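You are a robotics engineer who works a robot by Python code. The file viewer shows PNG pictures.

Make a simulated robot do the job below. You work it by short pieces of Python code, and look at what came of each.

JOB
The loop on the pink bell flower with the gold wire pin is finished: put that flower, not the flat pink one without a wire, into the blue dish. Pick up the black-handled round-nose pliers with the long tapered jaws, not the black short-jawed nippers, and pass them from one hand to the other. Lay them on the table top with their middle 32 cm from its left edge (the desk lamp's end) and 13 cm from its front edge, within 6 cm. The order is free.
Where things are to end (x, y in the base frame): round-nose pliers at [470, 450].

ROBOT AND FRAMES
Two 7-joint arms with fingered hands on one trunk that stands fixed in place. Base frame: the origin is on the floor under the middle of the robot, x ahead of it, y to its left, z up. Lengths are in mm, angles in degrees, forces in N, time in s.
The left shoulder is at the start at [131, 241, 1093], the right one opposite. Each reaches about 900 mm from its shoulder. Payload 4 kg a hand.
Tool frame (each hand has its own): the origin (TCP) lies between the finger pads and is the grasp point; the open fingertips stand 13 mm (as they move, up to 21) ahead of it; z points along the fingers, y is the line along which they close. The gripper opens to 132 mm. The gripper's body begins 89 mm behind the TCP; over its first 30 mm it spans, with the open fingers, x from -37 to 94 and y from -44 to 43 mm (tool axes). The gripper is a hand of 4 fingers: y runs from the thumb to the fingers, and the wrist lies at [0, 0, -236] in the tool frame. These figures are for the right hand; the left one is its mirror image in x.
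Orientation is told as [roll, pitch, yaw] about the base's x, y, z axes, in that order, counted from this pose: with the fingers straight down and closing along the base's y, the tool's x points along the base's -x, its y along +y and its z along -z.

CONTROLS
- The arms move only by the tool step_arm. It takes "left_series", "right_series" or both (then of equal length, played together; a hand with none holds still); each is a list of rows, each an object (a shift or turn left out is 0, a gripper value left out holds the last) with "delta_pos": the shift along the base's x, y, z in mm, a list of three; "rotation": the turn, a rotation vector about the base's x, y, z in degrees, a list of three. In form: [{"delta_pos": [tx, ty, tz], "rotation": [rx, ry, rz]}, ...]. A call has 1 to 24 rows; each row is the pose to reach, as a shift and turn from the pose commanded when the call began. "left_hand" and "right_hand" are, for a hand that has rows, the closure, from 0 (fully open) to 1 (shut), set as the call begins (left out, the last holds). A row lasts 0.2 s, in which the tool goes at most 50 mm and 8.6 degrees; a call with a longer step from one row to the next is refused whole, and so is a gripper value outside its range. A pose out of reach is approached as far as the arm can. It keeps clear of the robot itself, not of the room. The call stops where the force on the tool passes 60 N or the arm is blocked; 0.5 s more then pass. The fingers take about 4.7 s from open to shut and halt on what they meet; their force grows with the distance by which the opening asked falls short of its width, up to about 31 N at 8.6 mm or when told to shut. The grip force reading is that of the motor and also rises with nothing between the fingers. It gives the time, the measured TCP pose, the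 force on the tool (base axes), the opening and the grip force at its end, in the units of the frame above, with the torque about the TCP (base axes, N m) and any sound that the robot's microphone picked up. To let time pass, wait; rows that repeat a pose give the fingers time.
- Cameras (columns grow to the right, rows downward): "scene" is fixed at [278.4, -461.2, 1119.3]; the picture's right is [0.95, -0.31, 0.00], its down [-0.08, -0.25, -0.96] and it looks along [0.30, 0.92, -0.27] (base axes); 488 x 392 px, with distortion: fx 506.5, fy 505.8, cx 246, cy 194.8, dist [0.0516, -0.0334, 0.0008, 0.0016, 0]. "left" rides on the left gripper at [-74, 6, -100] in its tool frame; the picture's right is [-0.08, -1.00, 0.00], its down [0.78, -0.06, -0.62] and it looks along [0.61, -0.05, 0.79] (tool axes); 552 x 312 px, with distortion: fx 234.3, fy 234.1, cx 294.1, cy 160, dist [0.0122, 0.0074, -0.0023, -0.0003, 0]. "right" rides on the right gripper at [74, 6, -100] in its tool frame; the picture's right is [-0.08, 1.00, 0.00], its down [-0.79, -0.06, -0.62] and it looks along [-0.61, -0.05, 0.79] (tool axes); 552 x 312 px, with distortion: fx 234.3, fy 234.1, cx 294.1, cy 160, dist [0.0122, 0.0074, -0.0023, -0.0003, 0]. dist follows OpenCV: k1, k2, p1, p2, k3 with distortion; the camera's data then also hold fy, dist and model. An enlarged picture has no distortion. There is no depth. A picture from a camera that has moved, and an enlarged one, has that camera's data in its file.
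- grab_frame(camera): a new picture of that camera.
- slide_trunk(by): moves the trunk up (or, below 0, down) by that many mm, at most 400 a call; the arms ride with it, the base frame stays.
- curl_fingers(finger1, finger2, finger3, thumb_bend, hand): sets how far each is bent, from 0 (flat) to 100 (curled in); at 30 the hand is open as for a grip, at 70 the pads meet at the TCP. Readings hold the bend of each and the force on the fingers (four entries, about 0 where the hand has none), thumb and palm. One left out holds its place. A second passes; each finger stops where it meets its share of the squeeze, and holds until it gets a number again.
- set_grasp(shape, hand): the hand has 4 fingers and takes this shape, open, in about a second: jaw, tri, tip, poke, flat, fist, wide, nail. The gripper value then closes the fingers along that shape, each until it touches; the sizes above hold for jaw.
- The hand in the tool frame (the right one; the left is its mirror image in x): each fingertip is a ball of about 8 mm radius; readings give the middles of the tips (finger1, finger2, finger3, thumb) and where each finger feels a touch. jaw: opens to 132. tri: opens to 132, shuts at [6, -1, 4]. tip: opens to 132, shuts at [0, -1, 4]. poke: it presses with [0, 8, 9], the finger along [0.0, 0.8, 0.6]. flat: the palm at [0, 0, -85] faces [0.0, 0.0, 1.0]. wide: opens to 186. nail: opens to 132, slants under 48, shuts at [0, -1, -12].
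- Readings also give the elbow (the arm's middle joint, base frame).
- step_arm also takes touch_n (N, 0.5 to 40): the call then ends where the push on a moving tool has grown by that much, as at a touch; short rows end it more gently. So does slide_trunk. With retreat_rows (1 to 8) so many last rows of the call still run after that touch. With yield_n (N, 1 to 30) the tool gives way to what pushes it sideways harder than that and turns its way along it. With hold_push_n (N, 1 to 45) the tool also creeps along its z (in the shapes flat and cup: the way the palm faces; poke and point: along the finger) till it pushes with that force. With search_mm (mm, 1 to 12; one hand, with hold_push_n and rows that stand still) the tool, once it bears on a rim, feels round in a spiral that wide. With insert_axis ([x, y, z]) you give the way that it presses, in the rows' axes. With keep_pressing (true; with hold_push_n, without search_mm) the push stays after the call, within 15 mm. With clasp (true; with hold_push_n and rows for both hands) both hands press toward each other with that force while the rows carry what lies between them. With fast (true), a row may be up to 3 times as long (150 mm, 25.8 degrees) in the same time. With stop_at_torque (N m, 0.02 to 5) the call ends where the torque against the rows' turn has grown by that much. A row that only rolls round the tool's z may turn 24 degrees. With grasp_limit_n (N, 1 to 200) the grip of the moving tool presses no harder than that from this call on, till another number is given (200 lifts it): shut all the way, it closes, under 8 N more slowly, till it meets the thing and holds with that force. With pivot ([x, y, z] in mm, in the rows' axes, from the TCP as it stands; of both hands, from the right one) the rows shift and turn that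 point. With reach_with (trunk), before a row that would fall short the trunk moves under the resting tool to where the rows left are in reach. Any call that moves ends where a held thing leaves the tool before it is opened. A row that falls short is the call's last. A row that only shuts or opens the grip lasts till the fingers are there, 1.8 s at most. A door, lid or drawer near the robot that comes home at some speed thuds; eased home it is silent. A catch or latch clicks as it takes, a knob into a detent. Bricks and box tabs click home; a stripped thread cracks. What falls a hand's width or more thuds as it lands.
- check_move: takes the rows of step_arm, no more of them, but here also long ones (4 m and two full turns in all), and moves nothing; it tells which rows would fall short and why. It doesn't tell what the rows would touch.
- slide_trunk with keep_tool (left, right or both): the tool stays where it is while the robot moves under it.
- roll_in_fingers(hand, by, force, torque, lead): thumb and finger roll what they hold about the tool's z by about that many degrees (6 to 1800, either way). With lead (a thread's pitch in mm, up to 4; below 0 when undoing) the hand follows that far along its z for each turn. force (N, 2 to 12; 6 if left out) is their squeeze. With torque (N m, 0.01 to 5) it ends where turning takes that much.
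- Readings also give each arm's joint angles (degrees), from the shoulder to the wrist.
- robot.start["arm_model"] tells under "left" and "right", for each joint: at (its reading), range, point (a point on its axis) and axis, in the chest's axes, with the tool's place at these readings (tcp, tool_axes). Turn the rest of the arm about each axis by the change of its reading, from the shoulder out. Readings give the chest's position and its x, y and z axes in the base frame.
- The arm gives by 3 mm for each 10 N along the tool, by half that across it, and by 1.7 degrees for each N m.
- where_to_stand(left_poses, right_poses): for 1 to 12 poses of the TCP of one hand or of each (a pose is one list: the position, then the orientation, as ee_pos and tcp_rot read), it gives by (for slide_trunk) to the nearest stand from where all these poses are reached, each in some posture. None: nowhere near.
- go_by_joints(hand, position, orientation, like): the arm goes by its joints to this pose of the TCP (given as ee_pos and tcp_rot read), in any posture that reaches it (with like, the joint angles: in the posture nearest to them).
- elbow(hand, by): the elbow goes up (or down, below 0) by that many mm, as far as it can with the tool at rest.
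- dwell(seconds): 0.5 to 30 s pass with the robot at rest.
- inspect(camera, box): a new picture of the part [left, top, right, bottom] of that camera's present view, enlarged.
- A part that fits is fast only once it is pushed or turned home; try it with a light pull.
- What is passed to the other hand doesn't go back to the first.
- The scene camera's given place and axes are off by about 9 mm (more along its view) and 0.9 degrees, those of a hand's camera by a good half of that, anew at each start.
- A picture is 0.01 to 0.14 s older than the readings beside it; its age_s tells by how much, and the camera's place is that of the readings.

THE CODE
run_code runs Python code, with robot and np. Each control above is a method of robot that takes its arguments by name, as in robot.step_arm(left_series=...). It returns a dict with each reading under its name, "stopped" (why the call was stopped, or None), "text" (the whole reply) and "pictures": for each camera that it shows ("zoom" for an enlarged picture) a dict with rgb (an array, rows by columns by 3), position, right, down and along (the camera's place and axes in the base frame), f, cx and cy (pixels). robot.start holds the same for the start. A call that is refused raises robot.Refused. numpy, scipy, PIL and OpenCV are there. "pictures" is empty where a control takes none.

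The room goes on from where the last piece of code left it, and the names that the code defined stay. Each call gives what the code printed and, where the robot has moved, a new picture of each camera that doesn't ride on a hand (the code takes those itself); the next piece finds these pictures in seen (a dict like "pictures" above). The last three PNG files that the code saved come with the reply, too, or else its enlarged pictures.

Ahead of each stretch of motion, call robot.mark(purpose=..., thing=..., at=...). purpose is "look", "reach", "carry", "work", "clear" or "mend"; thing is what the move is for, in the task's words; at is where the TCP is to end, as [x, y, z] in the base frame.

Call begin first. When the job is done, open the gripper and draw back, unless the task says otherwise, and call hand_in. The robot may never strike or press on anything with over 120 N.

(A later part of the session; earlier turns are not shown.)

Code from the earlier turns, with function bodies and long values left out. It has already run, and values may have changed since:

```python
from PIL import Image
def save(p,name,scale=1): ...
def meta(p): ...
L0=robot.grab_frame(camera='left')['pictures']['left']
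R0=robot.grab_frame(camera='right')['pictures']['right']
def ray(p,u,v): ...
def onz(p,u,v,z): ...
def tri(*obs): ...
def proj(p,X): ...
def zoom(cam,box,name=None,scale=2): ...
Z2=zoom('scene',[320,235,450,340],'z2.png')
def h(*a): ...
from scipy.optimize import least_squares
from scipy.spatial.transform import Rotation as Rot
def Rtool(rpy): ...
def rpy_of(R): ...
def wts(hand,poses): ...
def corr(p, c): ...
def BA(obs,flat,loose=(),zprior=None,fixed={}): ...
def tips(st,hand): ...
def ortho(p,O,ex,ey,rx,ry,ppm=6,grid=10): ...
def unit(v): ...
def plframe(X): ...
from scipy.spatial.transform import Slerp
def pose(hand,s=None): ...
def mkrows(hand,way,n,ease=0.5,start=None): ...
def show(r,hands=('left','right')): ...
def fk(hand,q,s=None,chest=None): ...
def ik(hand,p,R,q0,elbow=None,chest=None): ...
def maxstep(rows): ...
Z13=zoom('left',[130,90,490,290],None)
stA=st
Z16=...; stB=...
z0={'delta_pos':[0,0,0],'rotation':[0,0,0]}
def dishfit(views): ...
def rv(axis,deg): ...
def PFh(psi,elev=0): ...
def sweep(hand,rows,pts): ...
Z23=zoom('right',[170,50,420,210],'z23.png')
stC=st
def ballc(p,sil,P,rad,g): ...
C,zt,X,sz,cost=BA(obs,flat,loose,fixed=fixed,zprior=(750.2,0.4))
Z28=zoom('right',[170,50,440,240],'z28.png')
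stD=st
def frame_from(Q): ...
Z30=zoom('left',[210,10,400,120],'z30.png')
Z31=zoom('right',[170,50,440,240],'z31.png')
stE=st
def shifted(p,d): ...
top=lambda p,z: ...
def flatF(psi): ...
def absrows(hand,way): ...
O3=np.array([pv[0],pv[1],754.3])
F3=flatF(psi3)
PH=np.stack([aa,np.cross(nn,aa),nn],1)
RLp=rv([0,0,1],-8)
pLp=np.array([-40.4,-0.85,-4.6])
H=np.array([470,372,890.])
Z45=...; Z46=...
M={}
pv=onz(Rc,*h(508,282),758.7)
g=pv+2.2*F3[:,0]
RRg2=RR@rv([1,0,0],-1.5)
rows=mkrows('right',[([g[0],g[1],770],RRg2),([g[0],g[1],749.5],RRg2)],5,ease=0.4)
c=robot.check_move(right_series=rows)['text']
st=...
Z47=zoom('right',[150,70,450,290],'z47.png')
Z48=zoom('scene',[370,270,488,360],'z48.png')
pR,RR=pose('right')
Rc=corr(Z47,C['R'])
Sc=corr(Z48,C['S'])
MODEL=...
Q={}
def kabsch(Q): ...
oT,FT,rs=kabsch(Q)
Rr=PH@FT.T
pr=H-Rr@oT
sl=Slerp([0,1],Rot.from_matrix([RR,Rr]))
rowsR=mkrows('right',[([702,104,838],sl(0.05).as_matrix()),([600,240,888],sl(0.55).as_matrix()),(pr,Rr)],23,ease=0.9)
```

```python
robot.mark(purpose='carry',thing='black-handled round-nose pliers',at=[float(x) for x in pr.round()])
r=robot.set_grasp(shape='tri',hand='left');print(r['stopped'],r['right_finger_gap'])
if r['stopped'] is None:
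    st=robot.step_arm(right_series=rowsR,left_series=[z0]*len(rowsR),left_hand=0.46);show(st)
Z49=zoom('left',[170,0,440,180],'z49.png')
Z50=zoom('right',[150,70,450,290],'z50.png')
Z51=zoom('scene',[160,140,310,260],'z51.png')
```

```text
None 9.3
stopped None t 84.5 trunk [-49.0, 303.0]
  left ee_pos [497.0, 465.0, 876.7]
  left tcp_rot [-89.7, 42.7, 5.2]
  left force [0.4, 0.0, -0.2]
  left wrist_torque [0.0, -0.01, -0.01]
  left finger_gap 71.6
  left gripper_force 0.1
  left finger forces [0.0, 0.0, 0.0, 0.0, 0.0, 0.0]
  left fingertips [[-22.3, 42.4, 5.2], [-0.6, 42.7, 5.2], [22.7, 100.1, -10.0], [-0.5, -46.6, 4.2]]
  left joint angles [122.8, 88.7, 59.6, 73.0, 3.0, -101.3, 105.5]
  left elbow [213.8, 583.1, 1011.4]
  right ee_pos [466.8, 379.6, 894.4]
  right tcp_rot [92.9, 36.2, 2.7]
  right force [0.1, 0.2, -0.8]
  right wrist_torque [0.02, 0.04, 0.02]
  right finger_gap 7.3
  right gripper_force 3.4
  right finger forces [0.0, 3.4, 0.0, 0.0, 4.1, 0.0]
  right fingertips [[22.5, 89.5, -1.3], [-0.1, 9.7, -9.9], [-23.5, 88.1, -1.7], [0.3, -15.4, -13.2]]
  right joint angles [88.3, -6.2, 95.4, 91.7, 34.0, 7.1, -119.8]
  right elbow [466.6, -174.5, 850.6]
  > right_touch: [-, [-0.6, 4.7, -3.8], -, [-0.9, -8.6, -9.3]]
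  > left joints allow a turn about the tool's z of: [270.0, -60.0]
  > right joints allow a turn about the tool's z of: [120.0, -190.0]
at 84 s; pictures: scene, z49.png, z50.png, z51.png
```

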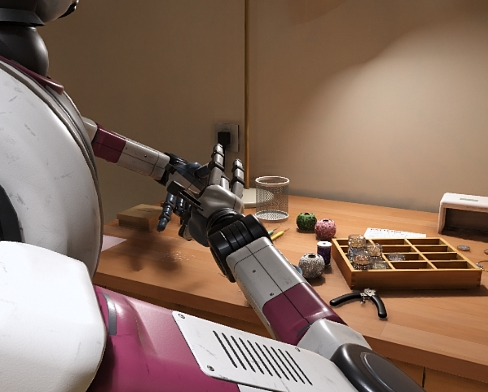

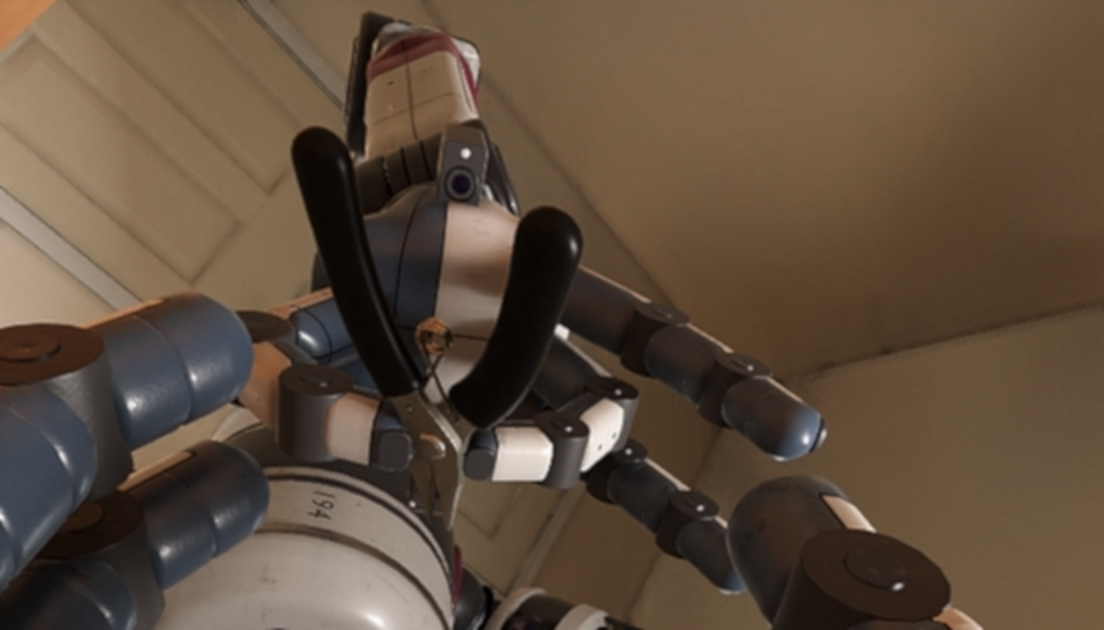

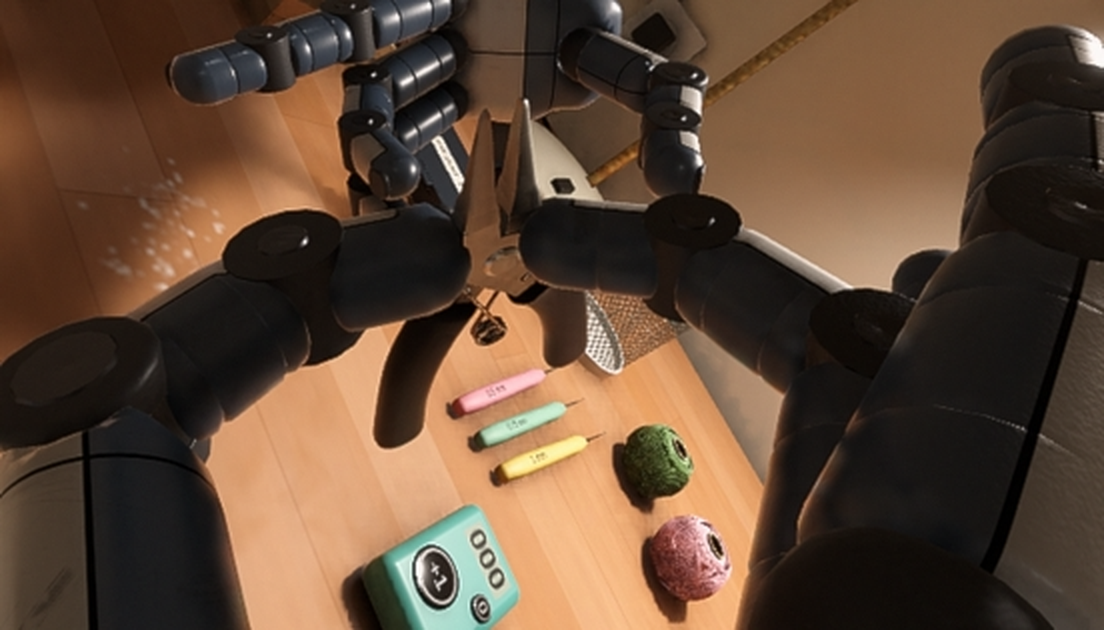

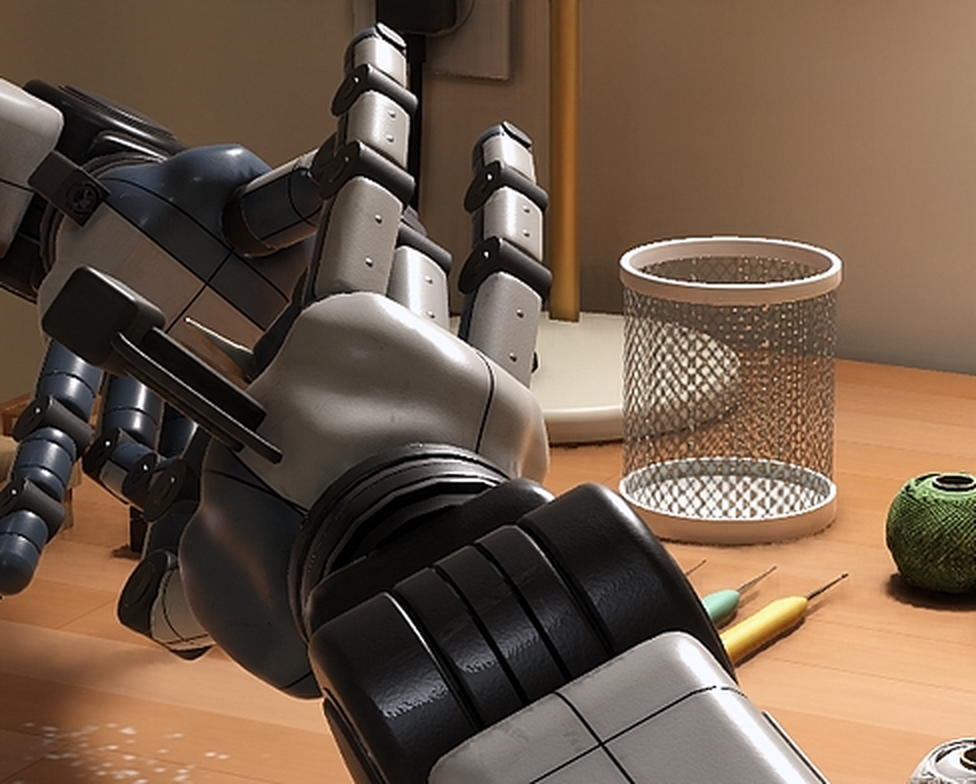

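```python
pR,RR=pose('right');pL,RL=pose('left');Lc=corr(Z49,C['L']);Rc=corr(Z50,C['R']);Sc=corr(Z51,C['S'])
MODEL['pivotB']=[0,0,-3.7];MODEL['rivetB']=[-10.3,6.2,-3.0]
ob=[('hL',Lc,(322,160)),('hR',Lc,(549,239)),('spring',Lc,(433,337)),('pivotB',Lc,(430,446)),('rivetB',Lc,(412,410)),
('hL',Rc,(398,425)),('hR',Rc,(565,348)),('spring',Rc,(488,331)),('pivot',Rc,(504,264)),('tipL',Rc,(487,112)),('tipR',Rc,(526,101)),('tipR',Sc,(187,320))]
def pnp(ob,o0,F0):
    def f(x):
        F_=Rot.from_rotvec(x[3:]).as_matrix()@F0;r=[]
        for k,p,uv in ob:
            P=x[:3]+F_@MODEL[k];r+=list((proj(p,P)[0]-h(*uv))*((P-p['position'])@p['along'])/p['f'])
        return r
    s=least_squares(f,np.r_[o0,0,0,0]);print('res',s.fun.round(1).reshape(-1,2).tolist())
    return s.x[:3],Rot.from_rotvec(s.x[3:]).as_matrix()@F0
Hn,Pn=pnp(ob,H,PH);print(Hn,Pn.T.round(3),'rot in pliers frame',Rot.from_matrix(PH.T@Pn).as_rotvec(degrees=True).round(1),'in tool',(RR.T@(Hn-pR)).round(1))
Z52=zoom('left',[240,80,332,140],'z52.png');Z53=zoom('right',[240,110,332,170],'z53.png')
pl,Rl=Hn+Pn@pLp,Pn@RLp;print(pl,Rl.T.round(2))
print('spare, camera, wrist',(pl+np.array([[23,108,-5],[-97,6,-100],[0,0,-236]])@Rl.T).round())
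print(robot.check_move(left_series=mkrows('left',[(pl-35*Rl[:,2],Rl),(pl,Rl)],10))['text'])
```

```text
res [[-1.2, -1.1], [1.2, 0.2], [1.0, 1.0], [1.0, 1.8], [0.1, 0.9], [-0.8, 1.4], [-0.4, -0.0], [-0.1, -0.4], [-0.4, 0.1], [-0.6, 1.1], [-0.5, 0.8], [0.2, -0.5]]
[469.22334205 375.4564281  888.73623022] [[-0.655 -0.357  0.666]
 [-0.484 -0.479 -0.732]
 [ 0.58  -0.802  0.141]] rot in pliers frame [ 25.4 -19.1  -4.9] in tool [-5.1 -3.  -4.4]
[493.43301738 393.96450485 861.80325386] [[-0.58 -0.29  0.76]
 [-0.57 -0.52 -0.63]
 [ 0.58 -0.8   0.14]]
spare, camera, wrist [[416. 335. 810.]
 [488. 499. 770.]
 [356. 583. 828.]]
every row is in reach
left fingertips at the last pose, as now bent (base frame): [[485.0, 374.0, 816.0], [471.0, 367.0, 834.0], [417.0, 343.0, 813.0], [522.0, 415.0, 890.0]]
at 84 s; pictures: scene, z52.png, z53.png
```

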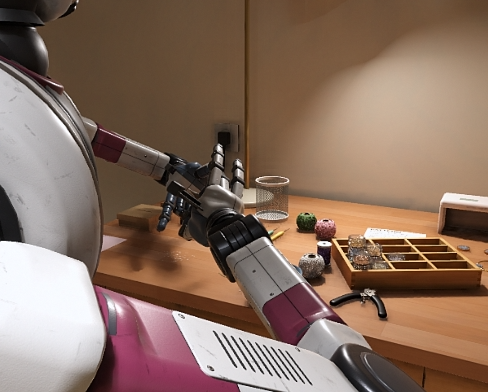

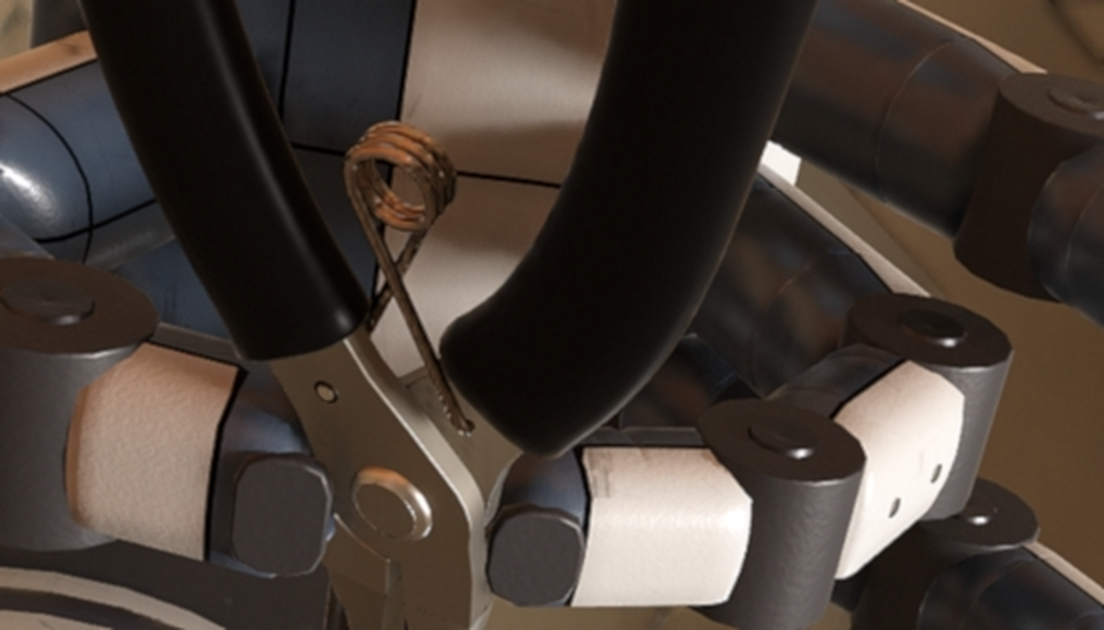

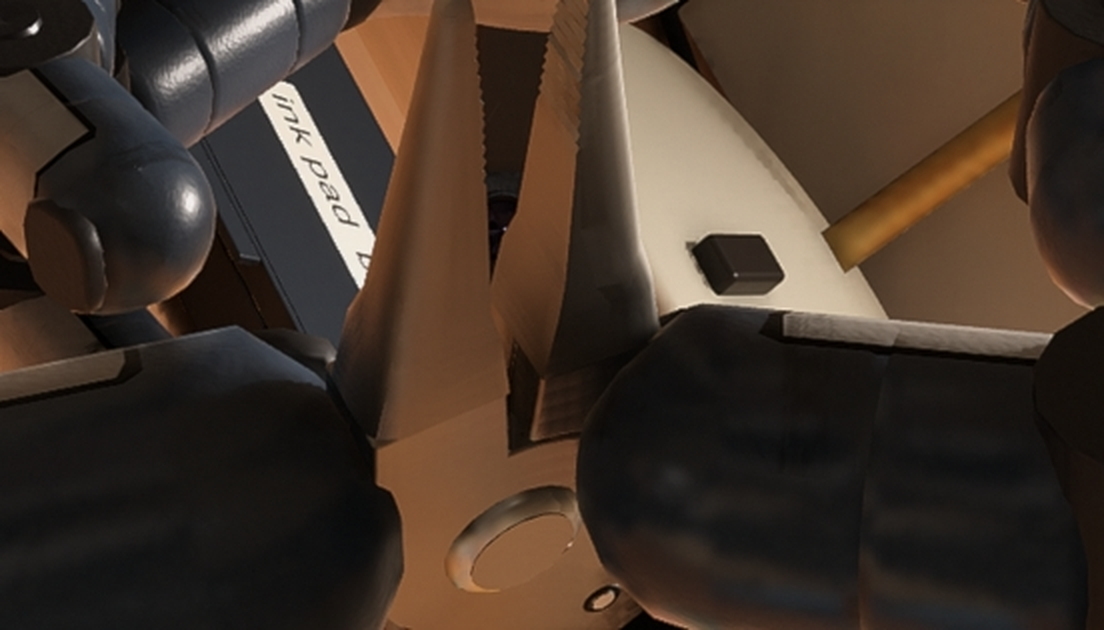

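```python
ob2=[o for o in ob if o[0] not in('pivotB','rivetB','pivot')]+[('pivotB',corr(Z52,C['L']),(385,506)),('rivetB',corr(Z52,C['L']),(324,391)),('pivot',corr(Z53,C['R']),(520,548)),('rivet',corr(Z53,C['R']),(602,599))]
Hn,Pn=pnp(ob2,Hn,Pn);pl,Rl=Hn+Pn@pLp,Pn@RLp;print(pl,Pn.T.round(3))
rowsL=mkrows('left',[(pl-25*Rl[:,2]+[0,0,1],Rl),(pl,Rl)],11,ease=1.0);rowsL+=rowsL[-1:]
cl=np.array([[s_,sg*np.interp(s_,[-68.5,-50,-35,-15],[26.3,23,19,9.5]),0] for s_ in np.linspace(-68.5,-15,20) for sg in(1,-1)])@Pn.T+Hn
sw=sweep('left',rowsL,st['left_fingertips']+[[-94,17,-110]])
gaps=np.array([[np.linalg.norm(cl-p,axis=1).min()-6.3-r_ for p,r_ in zip(x[:4],(8,8,8,10))] for x in sw]);print(gaps.min(0).round(1),'cam z',sw[:,4,2].min())
c=robot.check_move(left_series=rowsL)['text'];print(maxstep(rowsL),c)
if c.startswith('every') and gaps.min()>4 and sw[:,4,2].min()>757 and maxstep(rowsL)[1]<8.6:
    robot.mark(purpose='reach',thing='black-handled round-nose pliers',at=[float(x) for x in pl.round()])
    st=robot.step_arm(left_series=rowsL);show(st)
    print('left tips',((tips(st,'left')-Hn)@Pn).round(1))
Z54=zoom('left',[140,50,440,240],'z54.png')
Z55=zoom('right',[190,80,400,240],'z55.png')
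Z56=zoom('scene',[140,140,290,260],'z56.png')
```

```text
res [[-1.2, -1.1], [1.2, 0.1], [0.9, 1.0], [-0.8, 1.4], [-0.4, -0.0], [-0.2, -0.4], [-0.6, 1.1], [-0.6, 0.8], [0.1, -0.4], [1.1, 1.7], [0.7, 1.3], [-0.3, 0.1], [-0.4, -0.0]]
[493.45646763 394.04345108 861.73045627] [[-0.656 -0.356  0.666]
 [-0.483 -0.479 -0.733]
 [ 0.58  -0.802  0.142]]
[ 5.5  7.5 69.2  7.7] cam z 761.5016956657505
(np.float64(15.1), np.float64(5.0)) every row is in reach
left fingertips at the last pose, as now bent (base frame): [[485.0, 374.0, 816.0], [472.0, 367.0, 834.0], [417.0, 343.0, 813.0], [522.0, 415.0, 890.0]]
stopped None t 87.1 trunk [-49.0, 303.0]
  left ee_pos [493.1, 392.6, 859.6]
  left tcp_rot [-102.6, 49.7, 26.1]
  left force [0.6, -1.1, 0.0]
  left wrist_torque [0.03, 0.01, 0.01]
  left finger_gap 71.6
  left gripper_force 0.1
  left finger forces [0.0, 0.1, 0.1, 0.0, 0.0, 0.0]
  left fingertips [[-22.3, 42.4, 5.2], [-0.6, 42.7, 5.2], [22.7, 100.1, -10.0], [-0.5, -46.6, 4.2]]
  left joint angles [119.1, 108.1, 55.1, 109.1, 19.5, -62.8, 95.2]
  left elbow [98.0, 576.2, 1010.6]
  right ee_pos [467.0, 379.4, 893.9]
  right tcp_rot [92.8, 36.1, 2.6]
  right force [0.9, 0.2, -0.7]
  right wrist_torque [-0.03, -0.03, -0.02]
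  right finger_gap 7.3
  right gripper_force 3.2
  right finger forces [0.0, 3.5, 0.1, 0.0, 4.0, 0.1]
  right fingertips [[23.2, 89.8, -3.0], [-0.1, 9.7, -9.9], [-22.4, 89.5, -2.3], [0.3, -15.4, -13.2]]
  right joint angles [88.5, -6.2, 95.5, 91.9, 34.0, 7.4, -119.8]
  right elbow [467.3, -174.8, 850.6]
  > right_touch: [-, [-1.3, 5.6, -3.7], -, [-1.0, -9.5, -8.8]]
  > left joints allow a turn about the tool's z of: [310.0, -80.0]
left tips [[-57.1  46.7   1.2]
 [-35.6  43.9   1.2]
 [ -4.4  97.4 -14.2]
 [-48.2 -44.5   0.3]]
at 87 s; pictures: scene, z54.png, z55.png, z56.png
```

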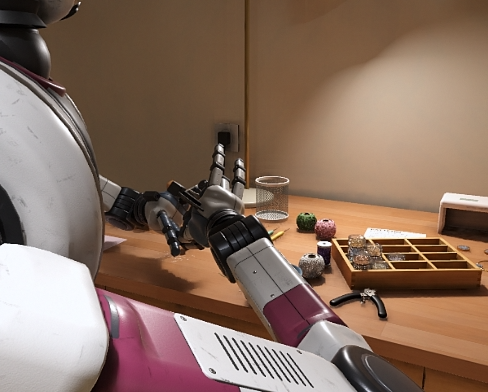

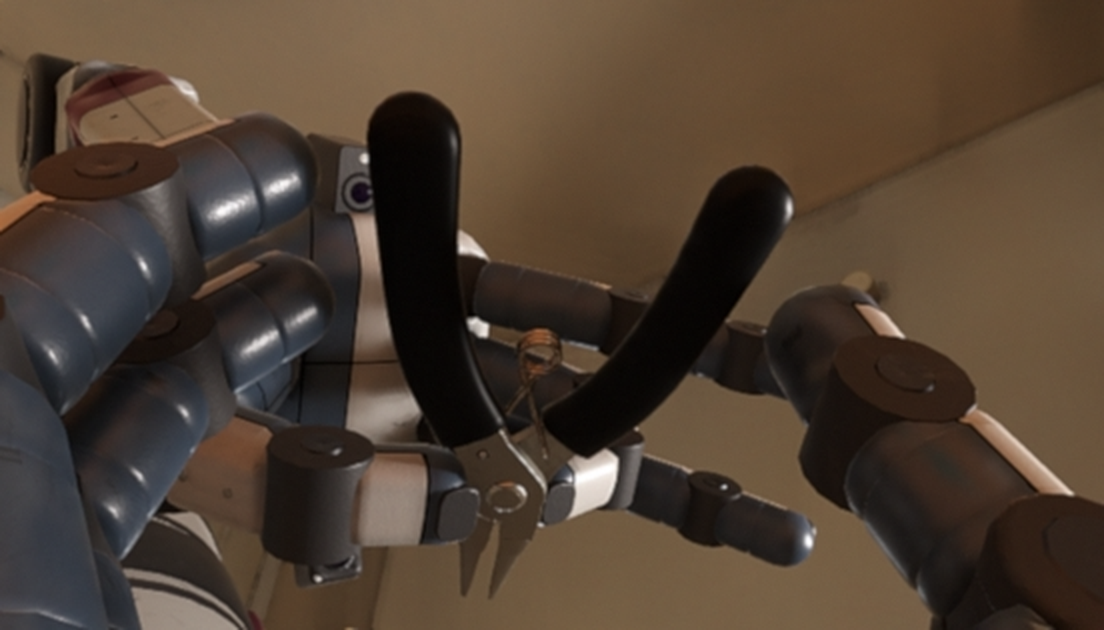

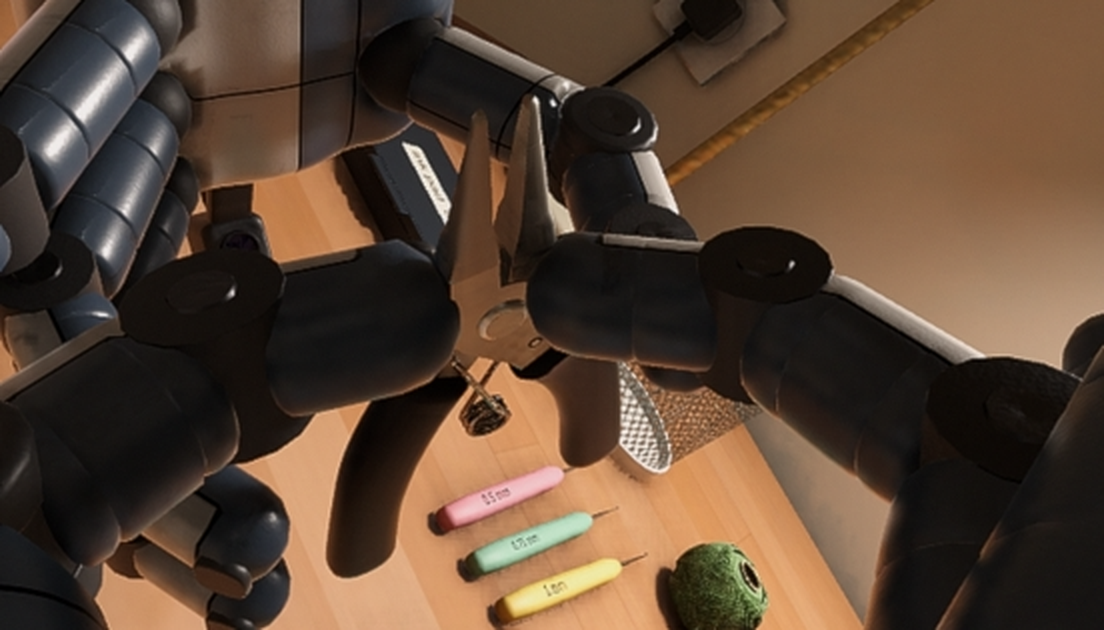

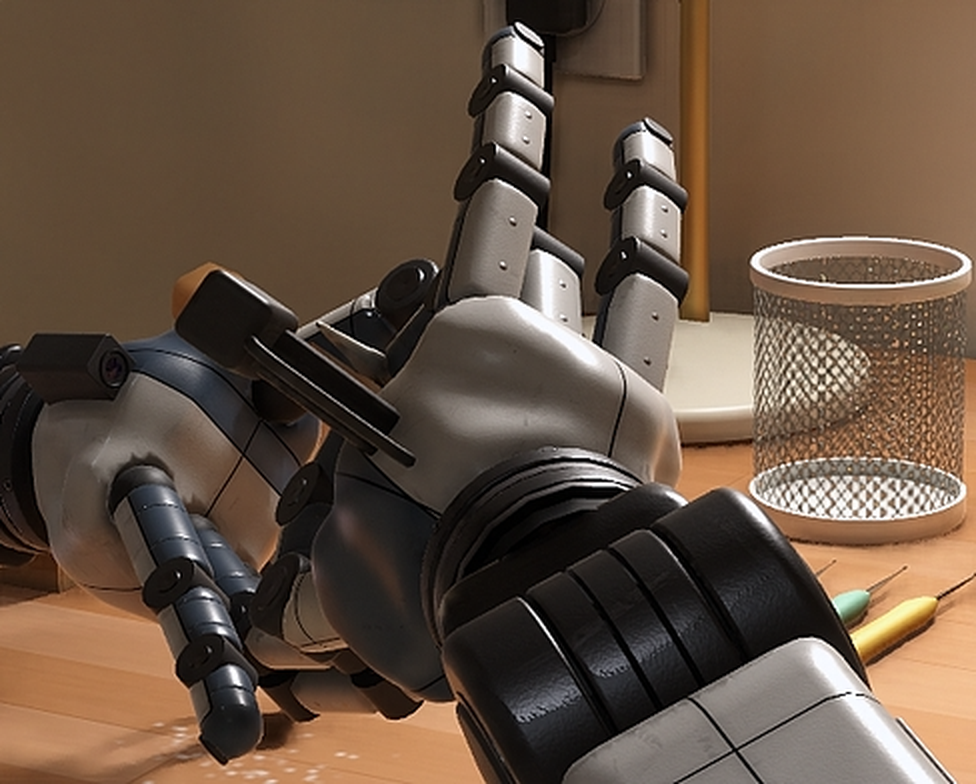

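```python
pL,RL=pose('left');L2c=corr(Z54,C['L']);R2c=corr(Z55,C['R']);TL=tips(st,'left')
newL=[('hL',L2c,(414,137)),('hR',L2c,(752,208)),('spring',L2c,(540,351)),('pivotB',L2c,(506,496)),('rivetB',L2c,(483,454)),('tipL',L2c,(464,594)),('tipR',L2c,(490,597))]
newR=[('hL',R2c,(360,545)),('hR',R2c,(588,440)),('spring',R2c,(486,414)),('tipL',R2c,(479,114)),('tipR',R2c,(532,98)),('rivet',R2c,(535,342))]
for name,oo in (('L only now',newL),('two L',newL+[o for o in ob2 if np.allclose(o[1]['position'],Lc['position'])]),('L+R',newL+newR)):
    H_,P2=pnp(oo,Hn,Pn);print(name,((TL-H_)@P2).round(1)[[0,1,3]].tolist())
print('pred L',(proj(L2c,TL)*2).round(),'pred R',(proj(R2c,TL)*2).round())
b1=ballc(L2c,[(317,172),(308,142),(280,119),(308,202),(285,222)],TL[0],8,(258,172));b2=ballc(L2c,[(333,303),(324,275),(300,256),(325,330),(303,350)],TL[1],8,(280,303));b3=ballc(L2c,[(764,345),(775,312),(805,290),(770,375)],TL[3],10,(828,348))
r2=ballc(R2c,[(289,525),(280,497),(255,478),(280,555)],TL[1],8,(238,527));r1=ballc(R2c,[(290,587),(280,612),(250,629),(284,565)],TL[0],8,(247,586))
for u,v in ((b1,r1),(b2,r2)):
    x,e=tri((L2c,*u),(R2c,*v));print(((x-H_)@P2).round(1),e)
```

```text
res [[0.2, -0.3], [-0.3, -0.3], [0.1, 0.6], [-0.1, 0.4], [0.1, -0.1], [-0.3, -0.2], [0.3, -0.1]]
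L only now [[-58.4, 45.6, -5.7], [-36.9, 42.6, -5.1], [-50.6, -45.6, -8.1]]
res [[-1.1, 0.5], [0.8, 1.2], [-0.2, 2.0], [-0.5, 1.5], [-0.4, 1.2], [-0.3, -0.2], [0.3, 0.0], [-0.9, -2.2], [0.9, -0.8], [0.9, -0.7], [1.0, -0.8], [0.7, -0.9]]
two L [[-57.6, 45.0, -1.5], [-36.1, 42.0, -1.7], [-49.4, -46.3, -2.6]]
res [[-0.5, 0.6], [1.9, 1.0], [0.7, 2.3], [0.4, 2.2], [0.4, 1.8], [0.4, 0.9], [1.1, 1.0], [-1.0, 2.0], [0.5, 1.0], [-0.5, 1.1], [-0.6, 2.6], [-0.4, 2.4], [-0.3, 1.5]]
L+R [[-57.0, 45.8, 0.5], [-35.5, 42.8, 0.3], [-48.8, -45.4, -2.3]]
pred L [[268. 186.]
 [287. 310.]
 [-77. 459.]
 [830. 348.]] pred R [[ 245.  586.]
 [ 237.  536.]
 [-312.  537.]
 [ 679.  355.]]
ball [258. 169.] [ 0.1  0.3 -0.4 -0.3  0. ]
ball [281. 303.] [-0.3  0.1  0.4 -0.3  0.7]
ball [825. 346.] [-0.3  0.1  0.1  0.2]
ball [236. 527.] [-0.  -0.2  0.2  0.1]
ball [241. 584.] [ 0.5  0.7 -0.8 -1. ]
[-60.3  46.5  -1.3] [0.1, 0.1]
[-39.   42.9  -2.7] [0.1, 0.1]
at 87 s; pictures: none, as the robot has not moved
```

```python
def camB(p): return np.stack([p['right'],p['down'],p['along']],1)
for nm,p,s in (('L0',L0,robot.start),('Z13',Z13,stA),('Z16',Z16,stB),('Z30',Z30,stE),('Z54',Z54,st)):
    p0,R_=pose('left',s);print(nm,(R_.T@(p['position']-p0)).round(1),(R_.T@camB(p)).T.round(3).tolist())
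for nm,p,s in (('R0',R0,robot.start),('Z23',Z23,stC),('Z28',Z28,stD),('Z31',Z31,stE),('Z55',Z55,st)):
    p0,R_=pose('right',s);print(nm,(R_.T@(p['position']-p0)).round(1),(R_.T@camB(p)).T.round(3).tolist())
Z57=zoom('left',[225,65,375,150],'z57.png');Z58=zoom('left',[225,140,365,225],'z58.png')
for nm in('z57.png','z58.png'):
    im=np.asarray(Image.open(nm))/255.;Image.fromarray((255*im**0.55).astype(np.uint8)).save(nm)
```

```text
L0 [ -74.3    4.8 -100.7] [[-0.08, -0.997, -0.001], [0.784, -0.062, -0.617], [0.615, -0.051, 0.787]]
Z13 [ -72.4    5.9 -100. ] [[-0.077, -0.997, -0.001], [0.784, -0.06, -0.618], [0.616, -0.048, 0.786]]
Z16 [ -73.     5.4 -100.1] [[-0.076, -0.997, -0.001], [0.785, -0.06, -0.617], [0.615, -0.048, 0.787]]
Z30 [-74.3   7.1 -99.4] [[-0.077, -0.997, 0.0], [0.785, -0.061, -0.616], [0.615, -0.047, 0.787]]
Z54 [-74.7   5.7 -99.8] [[-0.075, -0.997, -0.001], [0.786, -0.059, -0.616], [0.614, -0.047, 0.788]]
R0 [  73.2    5.2 -100.1] [[-0.076, 0.997, -0.001], [-0.786, -0.061, -0.615], [-0.613, -0.046, 0.788]]
Z23 [  72.3    5.  -100.2] [[-0.08, 0.997, 0.0], [-0.785, -0.063, -0.616], [-0.614, -0.049, 0.788]]
Z28 [  72.8    4.1 -102.4] [[-0.076, 0.997, -0.001], [-0.784, -0.061, -0.618], [-0.617, -0.046, 0.786]]
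Z31 [  71.7    5.  -100.6] [[-0.079, 0.997, 0.001], [-0.785, -0.061, -0.617], [-0.615, -0.049, 0.787]]
Z55 [  73.     6.4 -100.9] [[-0.08, 0.997, 0.003], [-0.785, -0.061, -0.616], [-0.614, -0.051, 0.787]]
at 87 s; pictures: z57.png, z58.png
```

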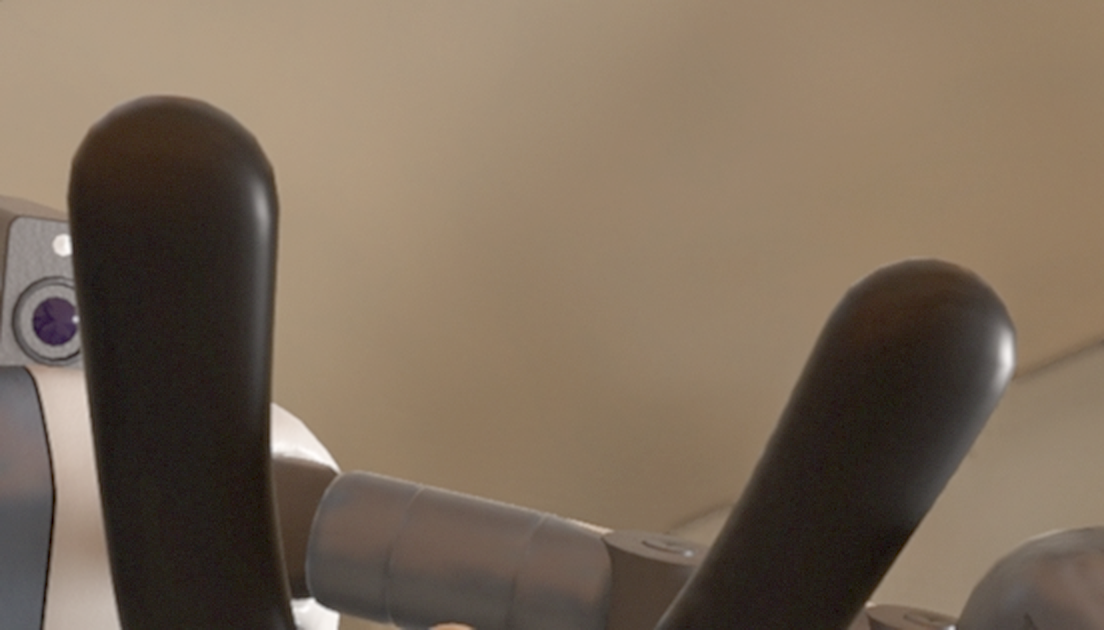

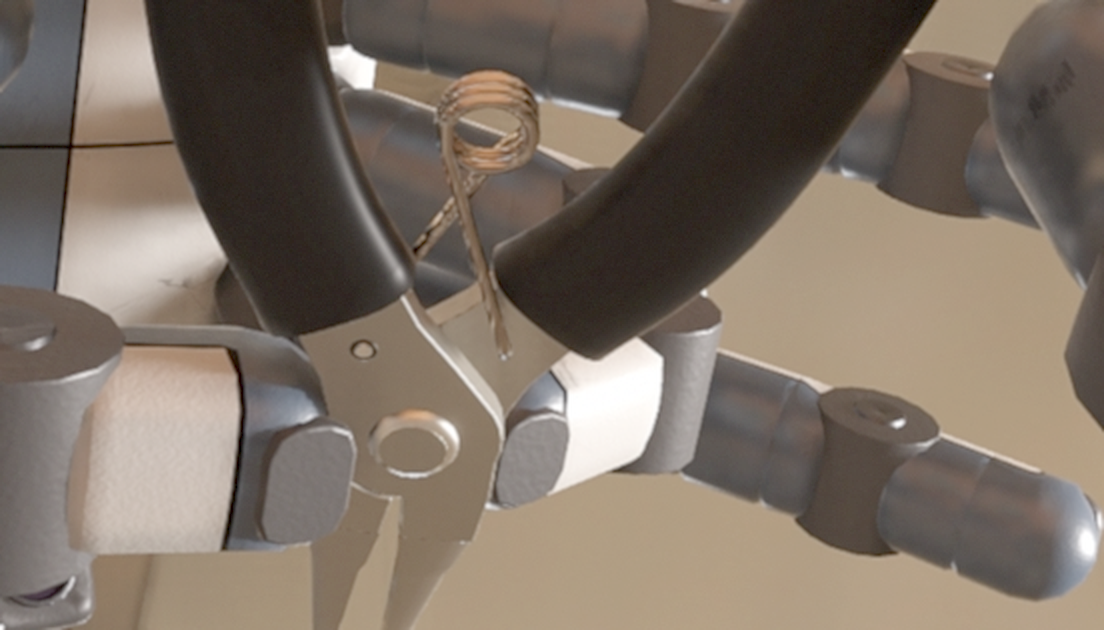

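```python
L57,L58=corr(Z57,C['L']),corr(Z58,C['L'])
grp=[[o for o in newL if o[0] in('tipL','tipR')]+[('hL',L57,(173,196)),('hR',L57,(920,350)),('spring',L58,(488,121)),('pivotB',L58,(414,445)),('rivetB',L58,(364,350))],
     [o for o in ob2 if np.allclose(o[1]['position'],Lc['position'],atol=2)],newR]
balls=[(0,0,L2c,b1),(0,1,L2c,b2),(0,2,L2c,b3),(2,0,R2c,r1),(2,1,R2c,r2)]
tn=np.array([[-23,43.0,5],[0,43.0,5],[0,-46,3.8]])
def f(x):
    Hh=x[:3];Pp=Rot.from_rotvec(x[3:6]).as_matrix()@Pn;cs=x[6:24].reshape(3,6);hp=x[24:30];dm=x[30:33]
    r=list((cs/[1.5,1.5,1.5,.3,.3,.3]).ravel())+list(hp/[.8,.8,.8,.3,.3,.3])+list(dm/[1,.4,.5])
    T=pL+hp[:3]+tn@(Rot.from_rotvec(hp[3:],degrees=True).as_matrix()@RL).T
    def e(q,P,uv,sg): return list((proj(q,P)[0]-uv)*((P-q['position'])@q['along'])/q['f']/sg)
    for gi,g_ in enumerate(grp):
        for k,p,uv in g_:
            m=np.array(MODEL[k],float)
            if k[0]=='h': m+=[dm[0],np.sign(m[1])*dm[1],0]
            if k=='spring': m[0]+=dm[2]
            r+=e(corr(p,cs[gi]),Hh+Pp@m,h(*uv),0.6 if k[0]=='h' else 0.4)
    for gi,i,p,uv in balls: r+=e(corr(p,cs[gi]),T[i],uv,0.5)
    f.out=(Hh,Pp,T);return np.array(r)
s=least_squares(f,np.r_[Hn,np.zeros(30)]);f(s.x);Hh,Pp,T=f.out
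print(s.cost,s.x[6:].round(1));print(((T-Hh)@Pp).round(1))
pR_,RR_=pose('right',stD);A_=corr(Z28,C['R'])
for nm,P,(u1,u2) in (('hL',[36.8,13.8,0.5],((523,85),(618,85))),('hR',[29,-26.9,-2.2],((251,180),(334,140)))):
    P=pR_+RR_@np.array(P);print(nm,'width then',sum(np.linalg.norm(np.cross(P-A_['position'],ray(A_,*h(*u))[1])) for u in(u1,u2)).round(2))
q=corr(L57,s.x[6:12])
for nm,(u1,u2) in (('hL',((68,205),(279,205))),('hR',((822,325),(1007,390)))):
    P=Hh+Pp@MODEL[nm];print(nm,'width now',sum(np.linalg.norm(np.cross(P-q['position'],ray(q,*h(*u))[1])) for u in(u1,u2)).round(2))
```

```text
12.32139037455224 [ 0.3  1.5  0.4 -0.1  0.1 -0.2  0.5 -0.1 -1.2  0.   0.1 -0.1 -0.9  1.4
  0.9 -0.1  0.2 -0.  -0.2 -0.3  0.2 -0.1 -0.1  0.1  1.4 -0.8 -0. ]
[[-57.4  46.3  -0. ]
 [-34.7  43.    0.1]
 [-47.5 -45.   -3.3]]
hL width then 13.37
hR width then 13.27
hL width now 13.72
hR width now 13.71
at 87 s; pictures: none, as the robot has not moved
```

```python
Z2c=corr(Z2,C['S'])
print('scene width hL',sum(np.linalg.norm(np.cross(X['pl handle L end']-Z2c['position'],ray(Z2c,*h(*u))[1])) for u in((568,551),(635,547))).round(2))
def f(x):
    Hh=x[:3];Pp=Rot.from_rotvec(x[3:6]).as_matrix()@Pn;cs=x[6:24].reshape(3,6);hp=x[24:30];dm=x[30:33]
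    r=list((cs/[1.5,1.5,1.5,.3,.3,.3]).ravel())+list(hp/[.8,.8,.8,.3,.3,.3])+list(dm/[1,3,1])
    T=pL+hp[:3]+tn@(Rot.from_rotvec(hp[3:],degrees=True).as_matrix()@RL).T
    def e(q,P,uv,sg): return list((proj(q,P)[0]-uv)*((P-q['position'])@q['along'])/q['f']/sg)
    for gi,g_ in enumerate(grp):
        for k,p,uv in g_:
            m=np.array(MODEL[k],float)
            if k[0]=='h': m[0]+=dm[0]
            if k in('hL','tipR','rivetB'): m=rv([0,0,1],dm[1])@m
            if k in('hR','tipL','rivet'): m=rv([0,0,1],-dm[1])@m
            if k=='spring': m[0]+=dm[2];m=rv([0,0,1],dm[1]*.7)@m
            r+=e(corr(p,cs[gi]),Hh+Pp@m,h(*uv),0.6 if k[0]=='h' else 0.35)
    for gi,i,p,uv in balls: r+=e(corr(p,cs[gi]),T[i],uv,0.5)
    f.out=(Hh,Pp,T);return np.array(r)
s=least_squares(f,np.r_[Hn,np.zeros(30)]);f(s.x);Hh,Pp,T=f.out
print(s.cost,s.x[6:].round(1));print(((T-Hh)@Pp).round(1))
q=corr(L57,s.x[6:12])
for nm,(u1,u2) in (('hL',((68,205),(279,205))),('hR',((822,325),(1007,390)))):
    d=np.linalg.norm(Hh+Pp@MODEL[nm]-q['position']);print(nm,'width now',(d*np.linalg.norm(ray(q,*h(*u1))[1]-ray(q,*h(*u2))[1])).round(2))
for nm,P,(u1,u2) in (('hL',[36.8,13.8,0.5],((523,85),(618,85))),('hR',[29,-26.9,-2.2],((251,180),(334,140)))):
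    d=np.linalg.norm(pR_+RR_@np.array(P)-A_['position']);print(nm,'width then',(d*np.linalg.norm(ray(A_,*h(*u1))[1]-ray(A_,*h(*u2))[1])).round(2))
```

```text
scene width hL 13.43
11.86959793952987 [ 0.3  1.6  0.5 -0.1  0.1 -0.1  0.5 -0.1 -1.2 -0.   0.1 -0.1 -0.9  1.4
  1.  -0.1  0.2 -0.  -0.2 -0.3  0.2 -0.1 -0.2  0.2  1.6  0.7 -0.1]
[[-57.6  46.2  -0.1]
 [-34.8  42.9   0. ]
 [-47.5 -45.2  -3.4]]
hL width now 13.09
hR width now 13.1
hL width then 13.23
hR width then 13.23
at 87 s; pictures: none, as the robot has not moved
```

```python
d=2.3*Pp[:,2]-0.7*Pp[:,1]
row={'delta_pos':[float(x) for x in d],'rotation':[float(x) for x in -2.0*Pp[:,0]]}
st=robot.step_arm(left_series=[row]*10,left_hand=1.0,grasp_limit_n=12);show(st)
Z54=zoom('left',[140,50,440,240],'z54.png')
Z55=zoom('right',[190,80,400,240],'z55.png')
```

```text
stopped None t 89.4 trunk [-49.0, 303.0]
  left ee_pos [495.4, 391.4, 860.7]
  left tcp_rot [-100.3, 49.7, 26.9]
  left force [0.2, 0.6, -0.1]
  left wrist_torque [0.01, 0.01, -0.01]
  left finger_gap 42.9
  left gripper_force 12.1
  left finger forces [4.6, 5.2, 0.0, 0.0, 10.1, 0.0]
  left fingertips [[-23.8, 28.2, 4.7], [0.1, 28.8, 5.5], [23.2, 80.1, 3.0], [0.0, -32.2, 3.6]]
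  left joint angles [118.5, 107.9, 56.8, 109.1, 17.7, -62.1, 97.2]
  left elbow [97.8, 577.1, 1012.3]
  right ee_pos [466.9, 379.4, 893.9]
  right tcp_rot [92.8, 36.1, 2.6]
  right force [-0.9, 0.3, -0.6]
  right wrist_torque [-0.03, -0.02, 0.01]
  right finger_gap 7.5
  right gripper_force 2.9
  right finger forces [0.0, 3.1, 0.1, 0.0, 4.1, 0.0]
  right fingertips [[23.2, 89.8, -3.0], [-0.1, 9.7, -9.9], [-22.4, 89.5, -2.3], [0.3, -15.4, -13.2]]
  right joint angles [88.5, -6.2, 95.5, 91.9, 34.0, 7.4, -119.8]
  right elbow [467.3, -174.8, 850.6]
  > left_mean force: [0.26, 0.02, 0.05]
  > left_touch: [[-22.7, 21.9, 3.5], [0.1, 24.1, 2.6], -, [-2.3, -24.8, 2.0]]
  > right_mean force: [-0.24, -0.11, -0.27]
  > right_touch: [-, [-2.0, 5.3, -3.9], -, [-2.3, -9.6, -7.5]]
  > left joints allow a turn about the tool's z of: [310.0, -80.0]
  > heard: thud
at 89 s; pictures: scene, z54.png, z55.png
```

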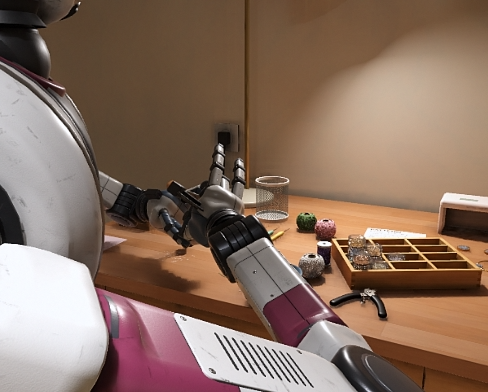

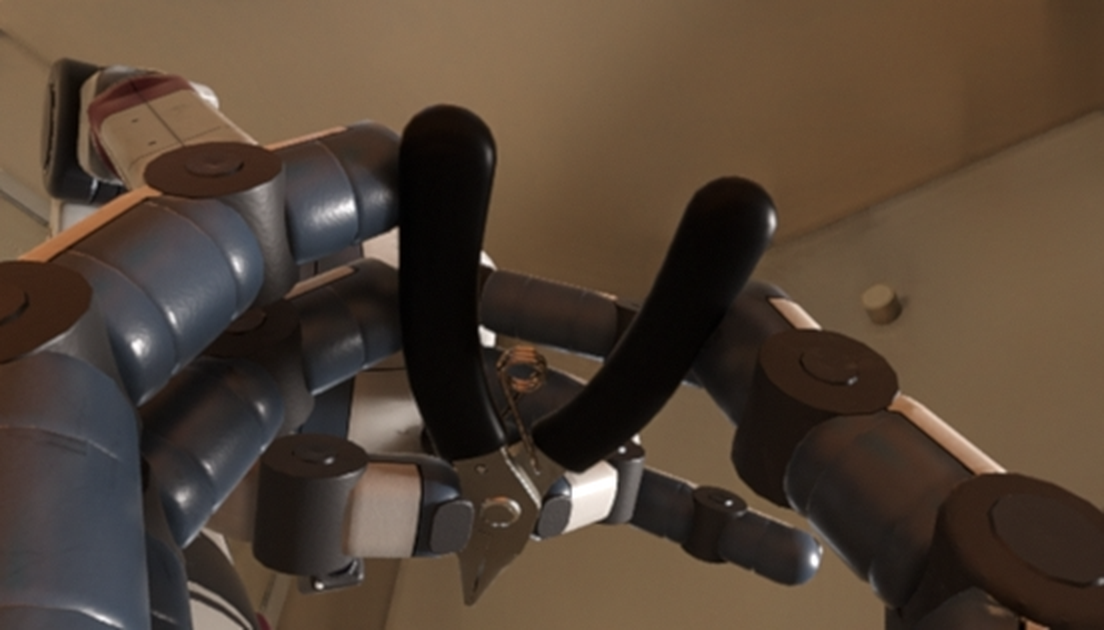

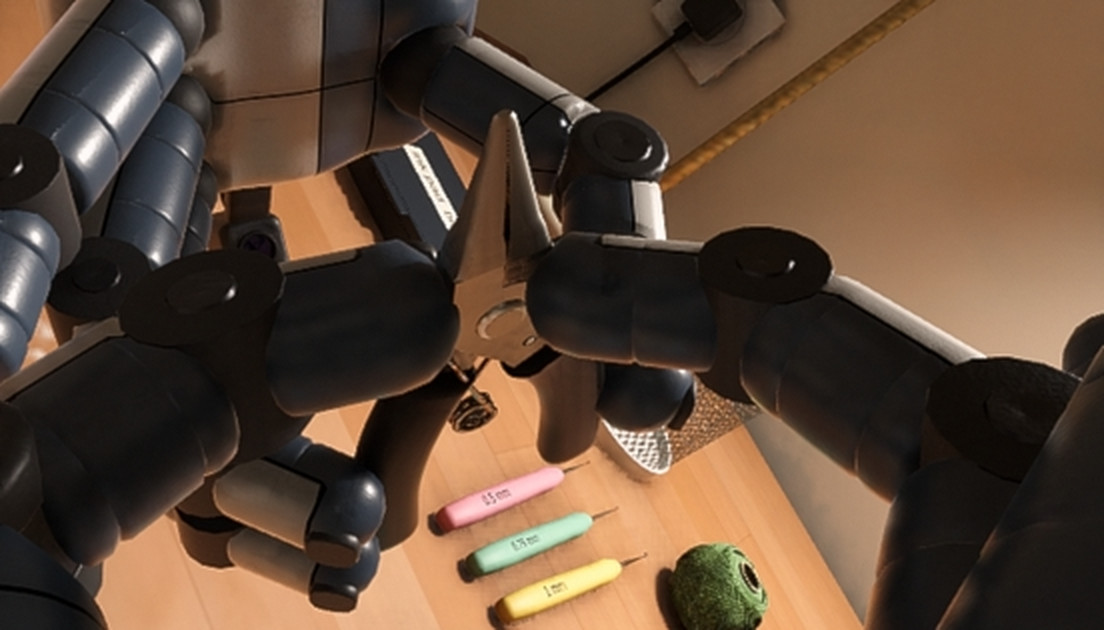

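```python
pR,RR=pose('right')
robot.mark(purpose='clear',thing='black-handled round-nose pliers',at=[float(x) for x in (pR-60*RR[:,2]+[0,0,12]).round()])
rows=[z0]*4+mkrows('right',[(pR-15*RR[:,2],RR),(pR-60*RR[:,2]+[0,0,12],RR)],5,ease=0.5)
st=robot.step_arm(right_series=rows[:4],right_hand=0.81);show(st)
if st['stopped'] is None and st['right_finger_gap']>20 and st['left_finger forces'][4]>5:
    st=robot.step_arm(right_series=rows[4:]);show(st)
Z59=zoom('left',[140,50,440,240],'z59.png')
Z60=zoom('right',[150,0,450,230],'z60.png')
Z61=zoom('scene',[140,140,290,260],'z61.png')
```

```text
stopped None t 91.2 trunk [-49.0, 303.0]
  left ee_pos [495.3, 391.4, 860.6]
  left tcp_rot [-100.3, 49.6, 26.9]
  left force [-0.4, 0.2, -0.2]
  left wrist_torque [0.04, -0.06, -0.02]
  left finger_gap 42.9
  left gripper_force 12.4
  left finger forces [5.0, 5.4, 0.0, 0.0, 10.1, 0.0]
  left fingertips [[-23.8, 28.2, 4.7], [0.1, 28.8, 5.5], [23.0, 77.6, 3.3], [0.0, -32.2, 3.6]]
  left joint angles [118.5, 107.9, 56.8, 109.1, 17.7, -62.2, 97.1]
  left elbow [97.8, 577.1, 1012.3]
  right ee_pos [467.0, 379.5, 894.1]
  right tcp_rot [92.7, 36.1, 2.6]
  right force [-0.4, -0.4, 1.2]
  right wrist_torque [-0.02, 0.01, -0.02]
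  right finger_gap 26.6
  right gripper_force 0.1
  right finger forces [0.0, 0.0, 0.1, 0.0, 0.0, 0.0]
  right fingertips [[23.0, 98.9, -8.7], [-0.4, 19.7, -11.2], [-22.6, 102.6, -12.5], [0.0, -24.9, -12.8]]
  right joint angles [88.5, -6.2, 95.5, 91.9, 34.0, 7.4, -119.8]
  right elbow [467.3, -174.8, 850.6]
  > left_mean force: [-0.06, 0.02, 0.17]
  > left_touch: [[-23.3, 21.4, 3.1], [-0.5, 22.9, 3.4], [29.5, 75.8, 4.8], [-2.2, -25.2, 1.7]]
  > right_mean force: [0.02, -0.11, 0.47]
  > right_touch: [-, -, -, [-6.8, -64.0, -39.3]]
  > right joints allow a turn about the tool's z of: [120.0, -190.0]
stopped None t 92.7 trunk [-49.0, 303.0]
  left ee_pos [495.4, 391.3, 860.7]
  left tcp_rot [-100.2, 49.7, 26.8]
  left force [0.0, 0.4, 0.2]
  left wrist_torque [0.02, 0.0, -0.01]
  left finger_gap 42.9
  left gripper_force 12.1
  left finger forces [4.9, 5.4, 0.0, 0.1, 10.1, 0.1]
  left fingertips [[-23.8, 28.2, 4.7], [0.1, 28.8, 5.5], [23.0, 77.6, 3.3], [0.0, -32.2, 3.6]]
  left joint angles [118.5, 107.9, 56.8, 109.1, 17.7, -62.2, 97.1]
  left elbow [97.8, 577.1, 1012.3]
  right ee_pos [467.1, 318.6, 904.2]
  right tcp_rot [92.7, 36.2, 2.5]
  right force [0.4, -0.2, -0.2]
  right wrist_torque [-0.01, -0.03, 0.0]
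  right finger_gap 25.6
  right gripper_force 0.0
  right finger forces [0.0, 0.0, 0.0, 0.0, 0.1, 0.0]
  right fingertips [[23.2, 99.9, -8.6], [-0.4, 19.7, -11.2], [-22.6, 102.6, -12.5], [-0.1, -23.0, -11.7]]
  right joint angles [88.9, 3.6, 96.8, 103.7, 33.2, 9.7, -117.4]
  right elbow [473.2, -230.3, 843.0]
  > left_touch: [[-22.9, 22.0, 3.2], [-0.2, 22.9, 3.0], -, [-2.2, -25.1, 1.7]]
  > right joints allow a turn about the tool's z of: [170.0, -190.0]
at 93 s; pictures: scene, z59.png, z60.png, z61.png
```

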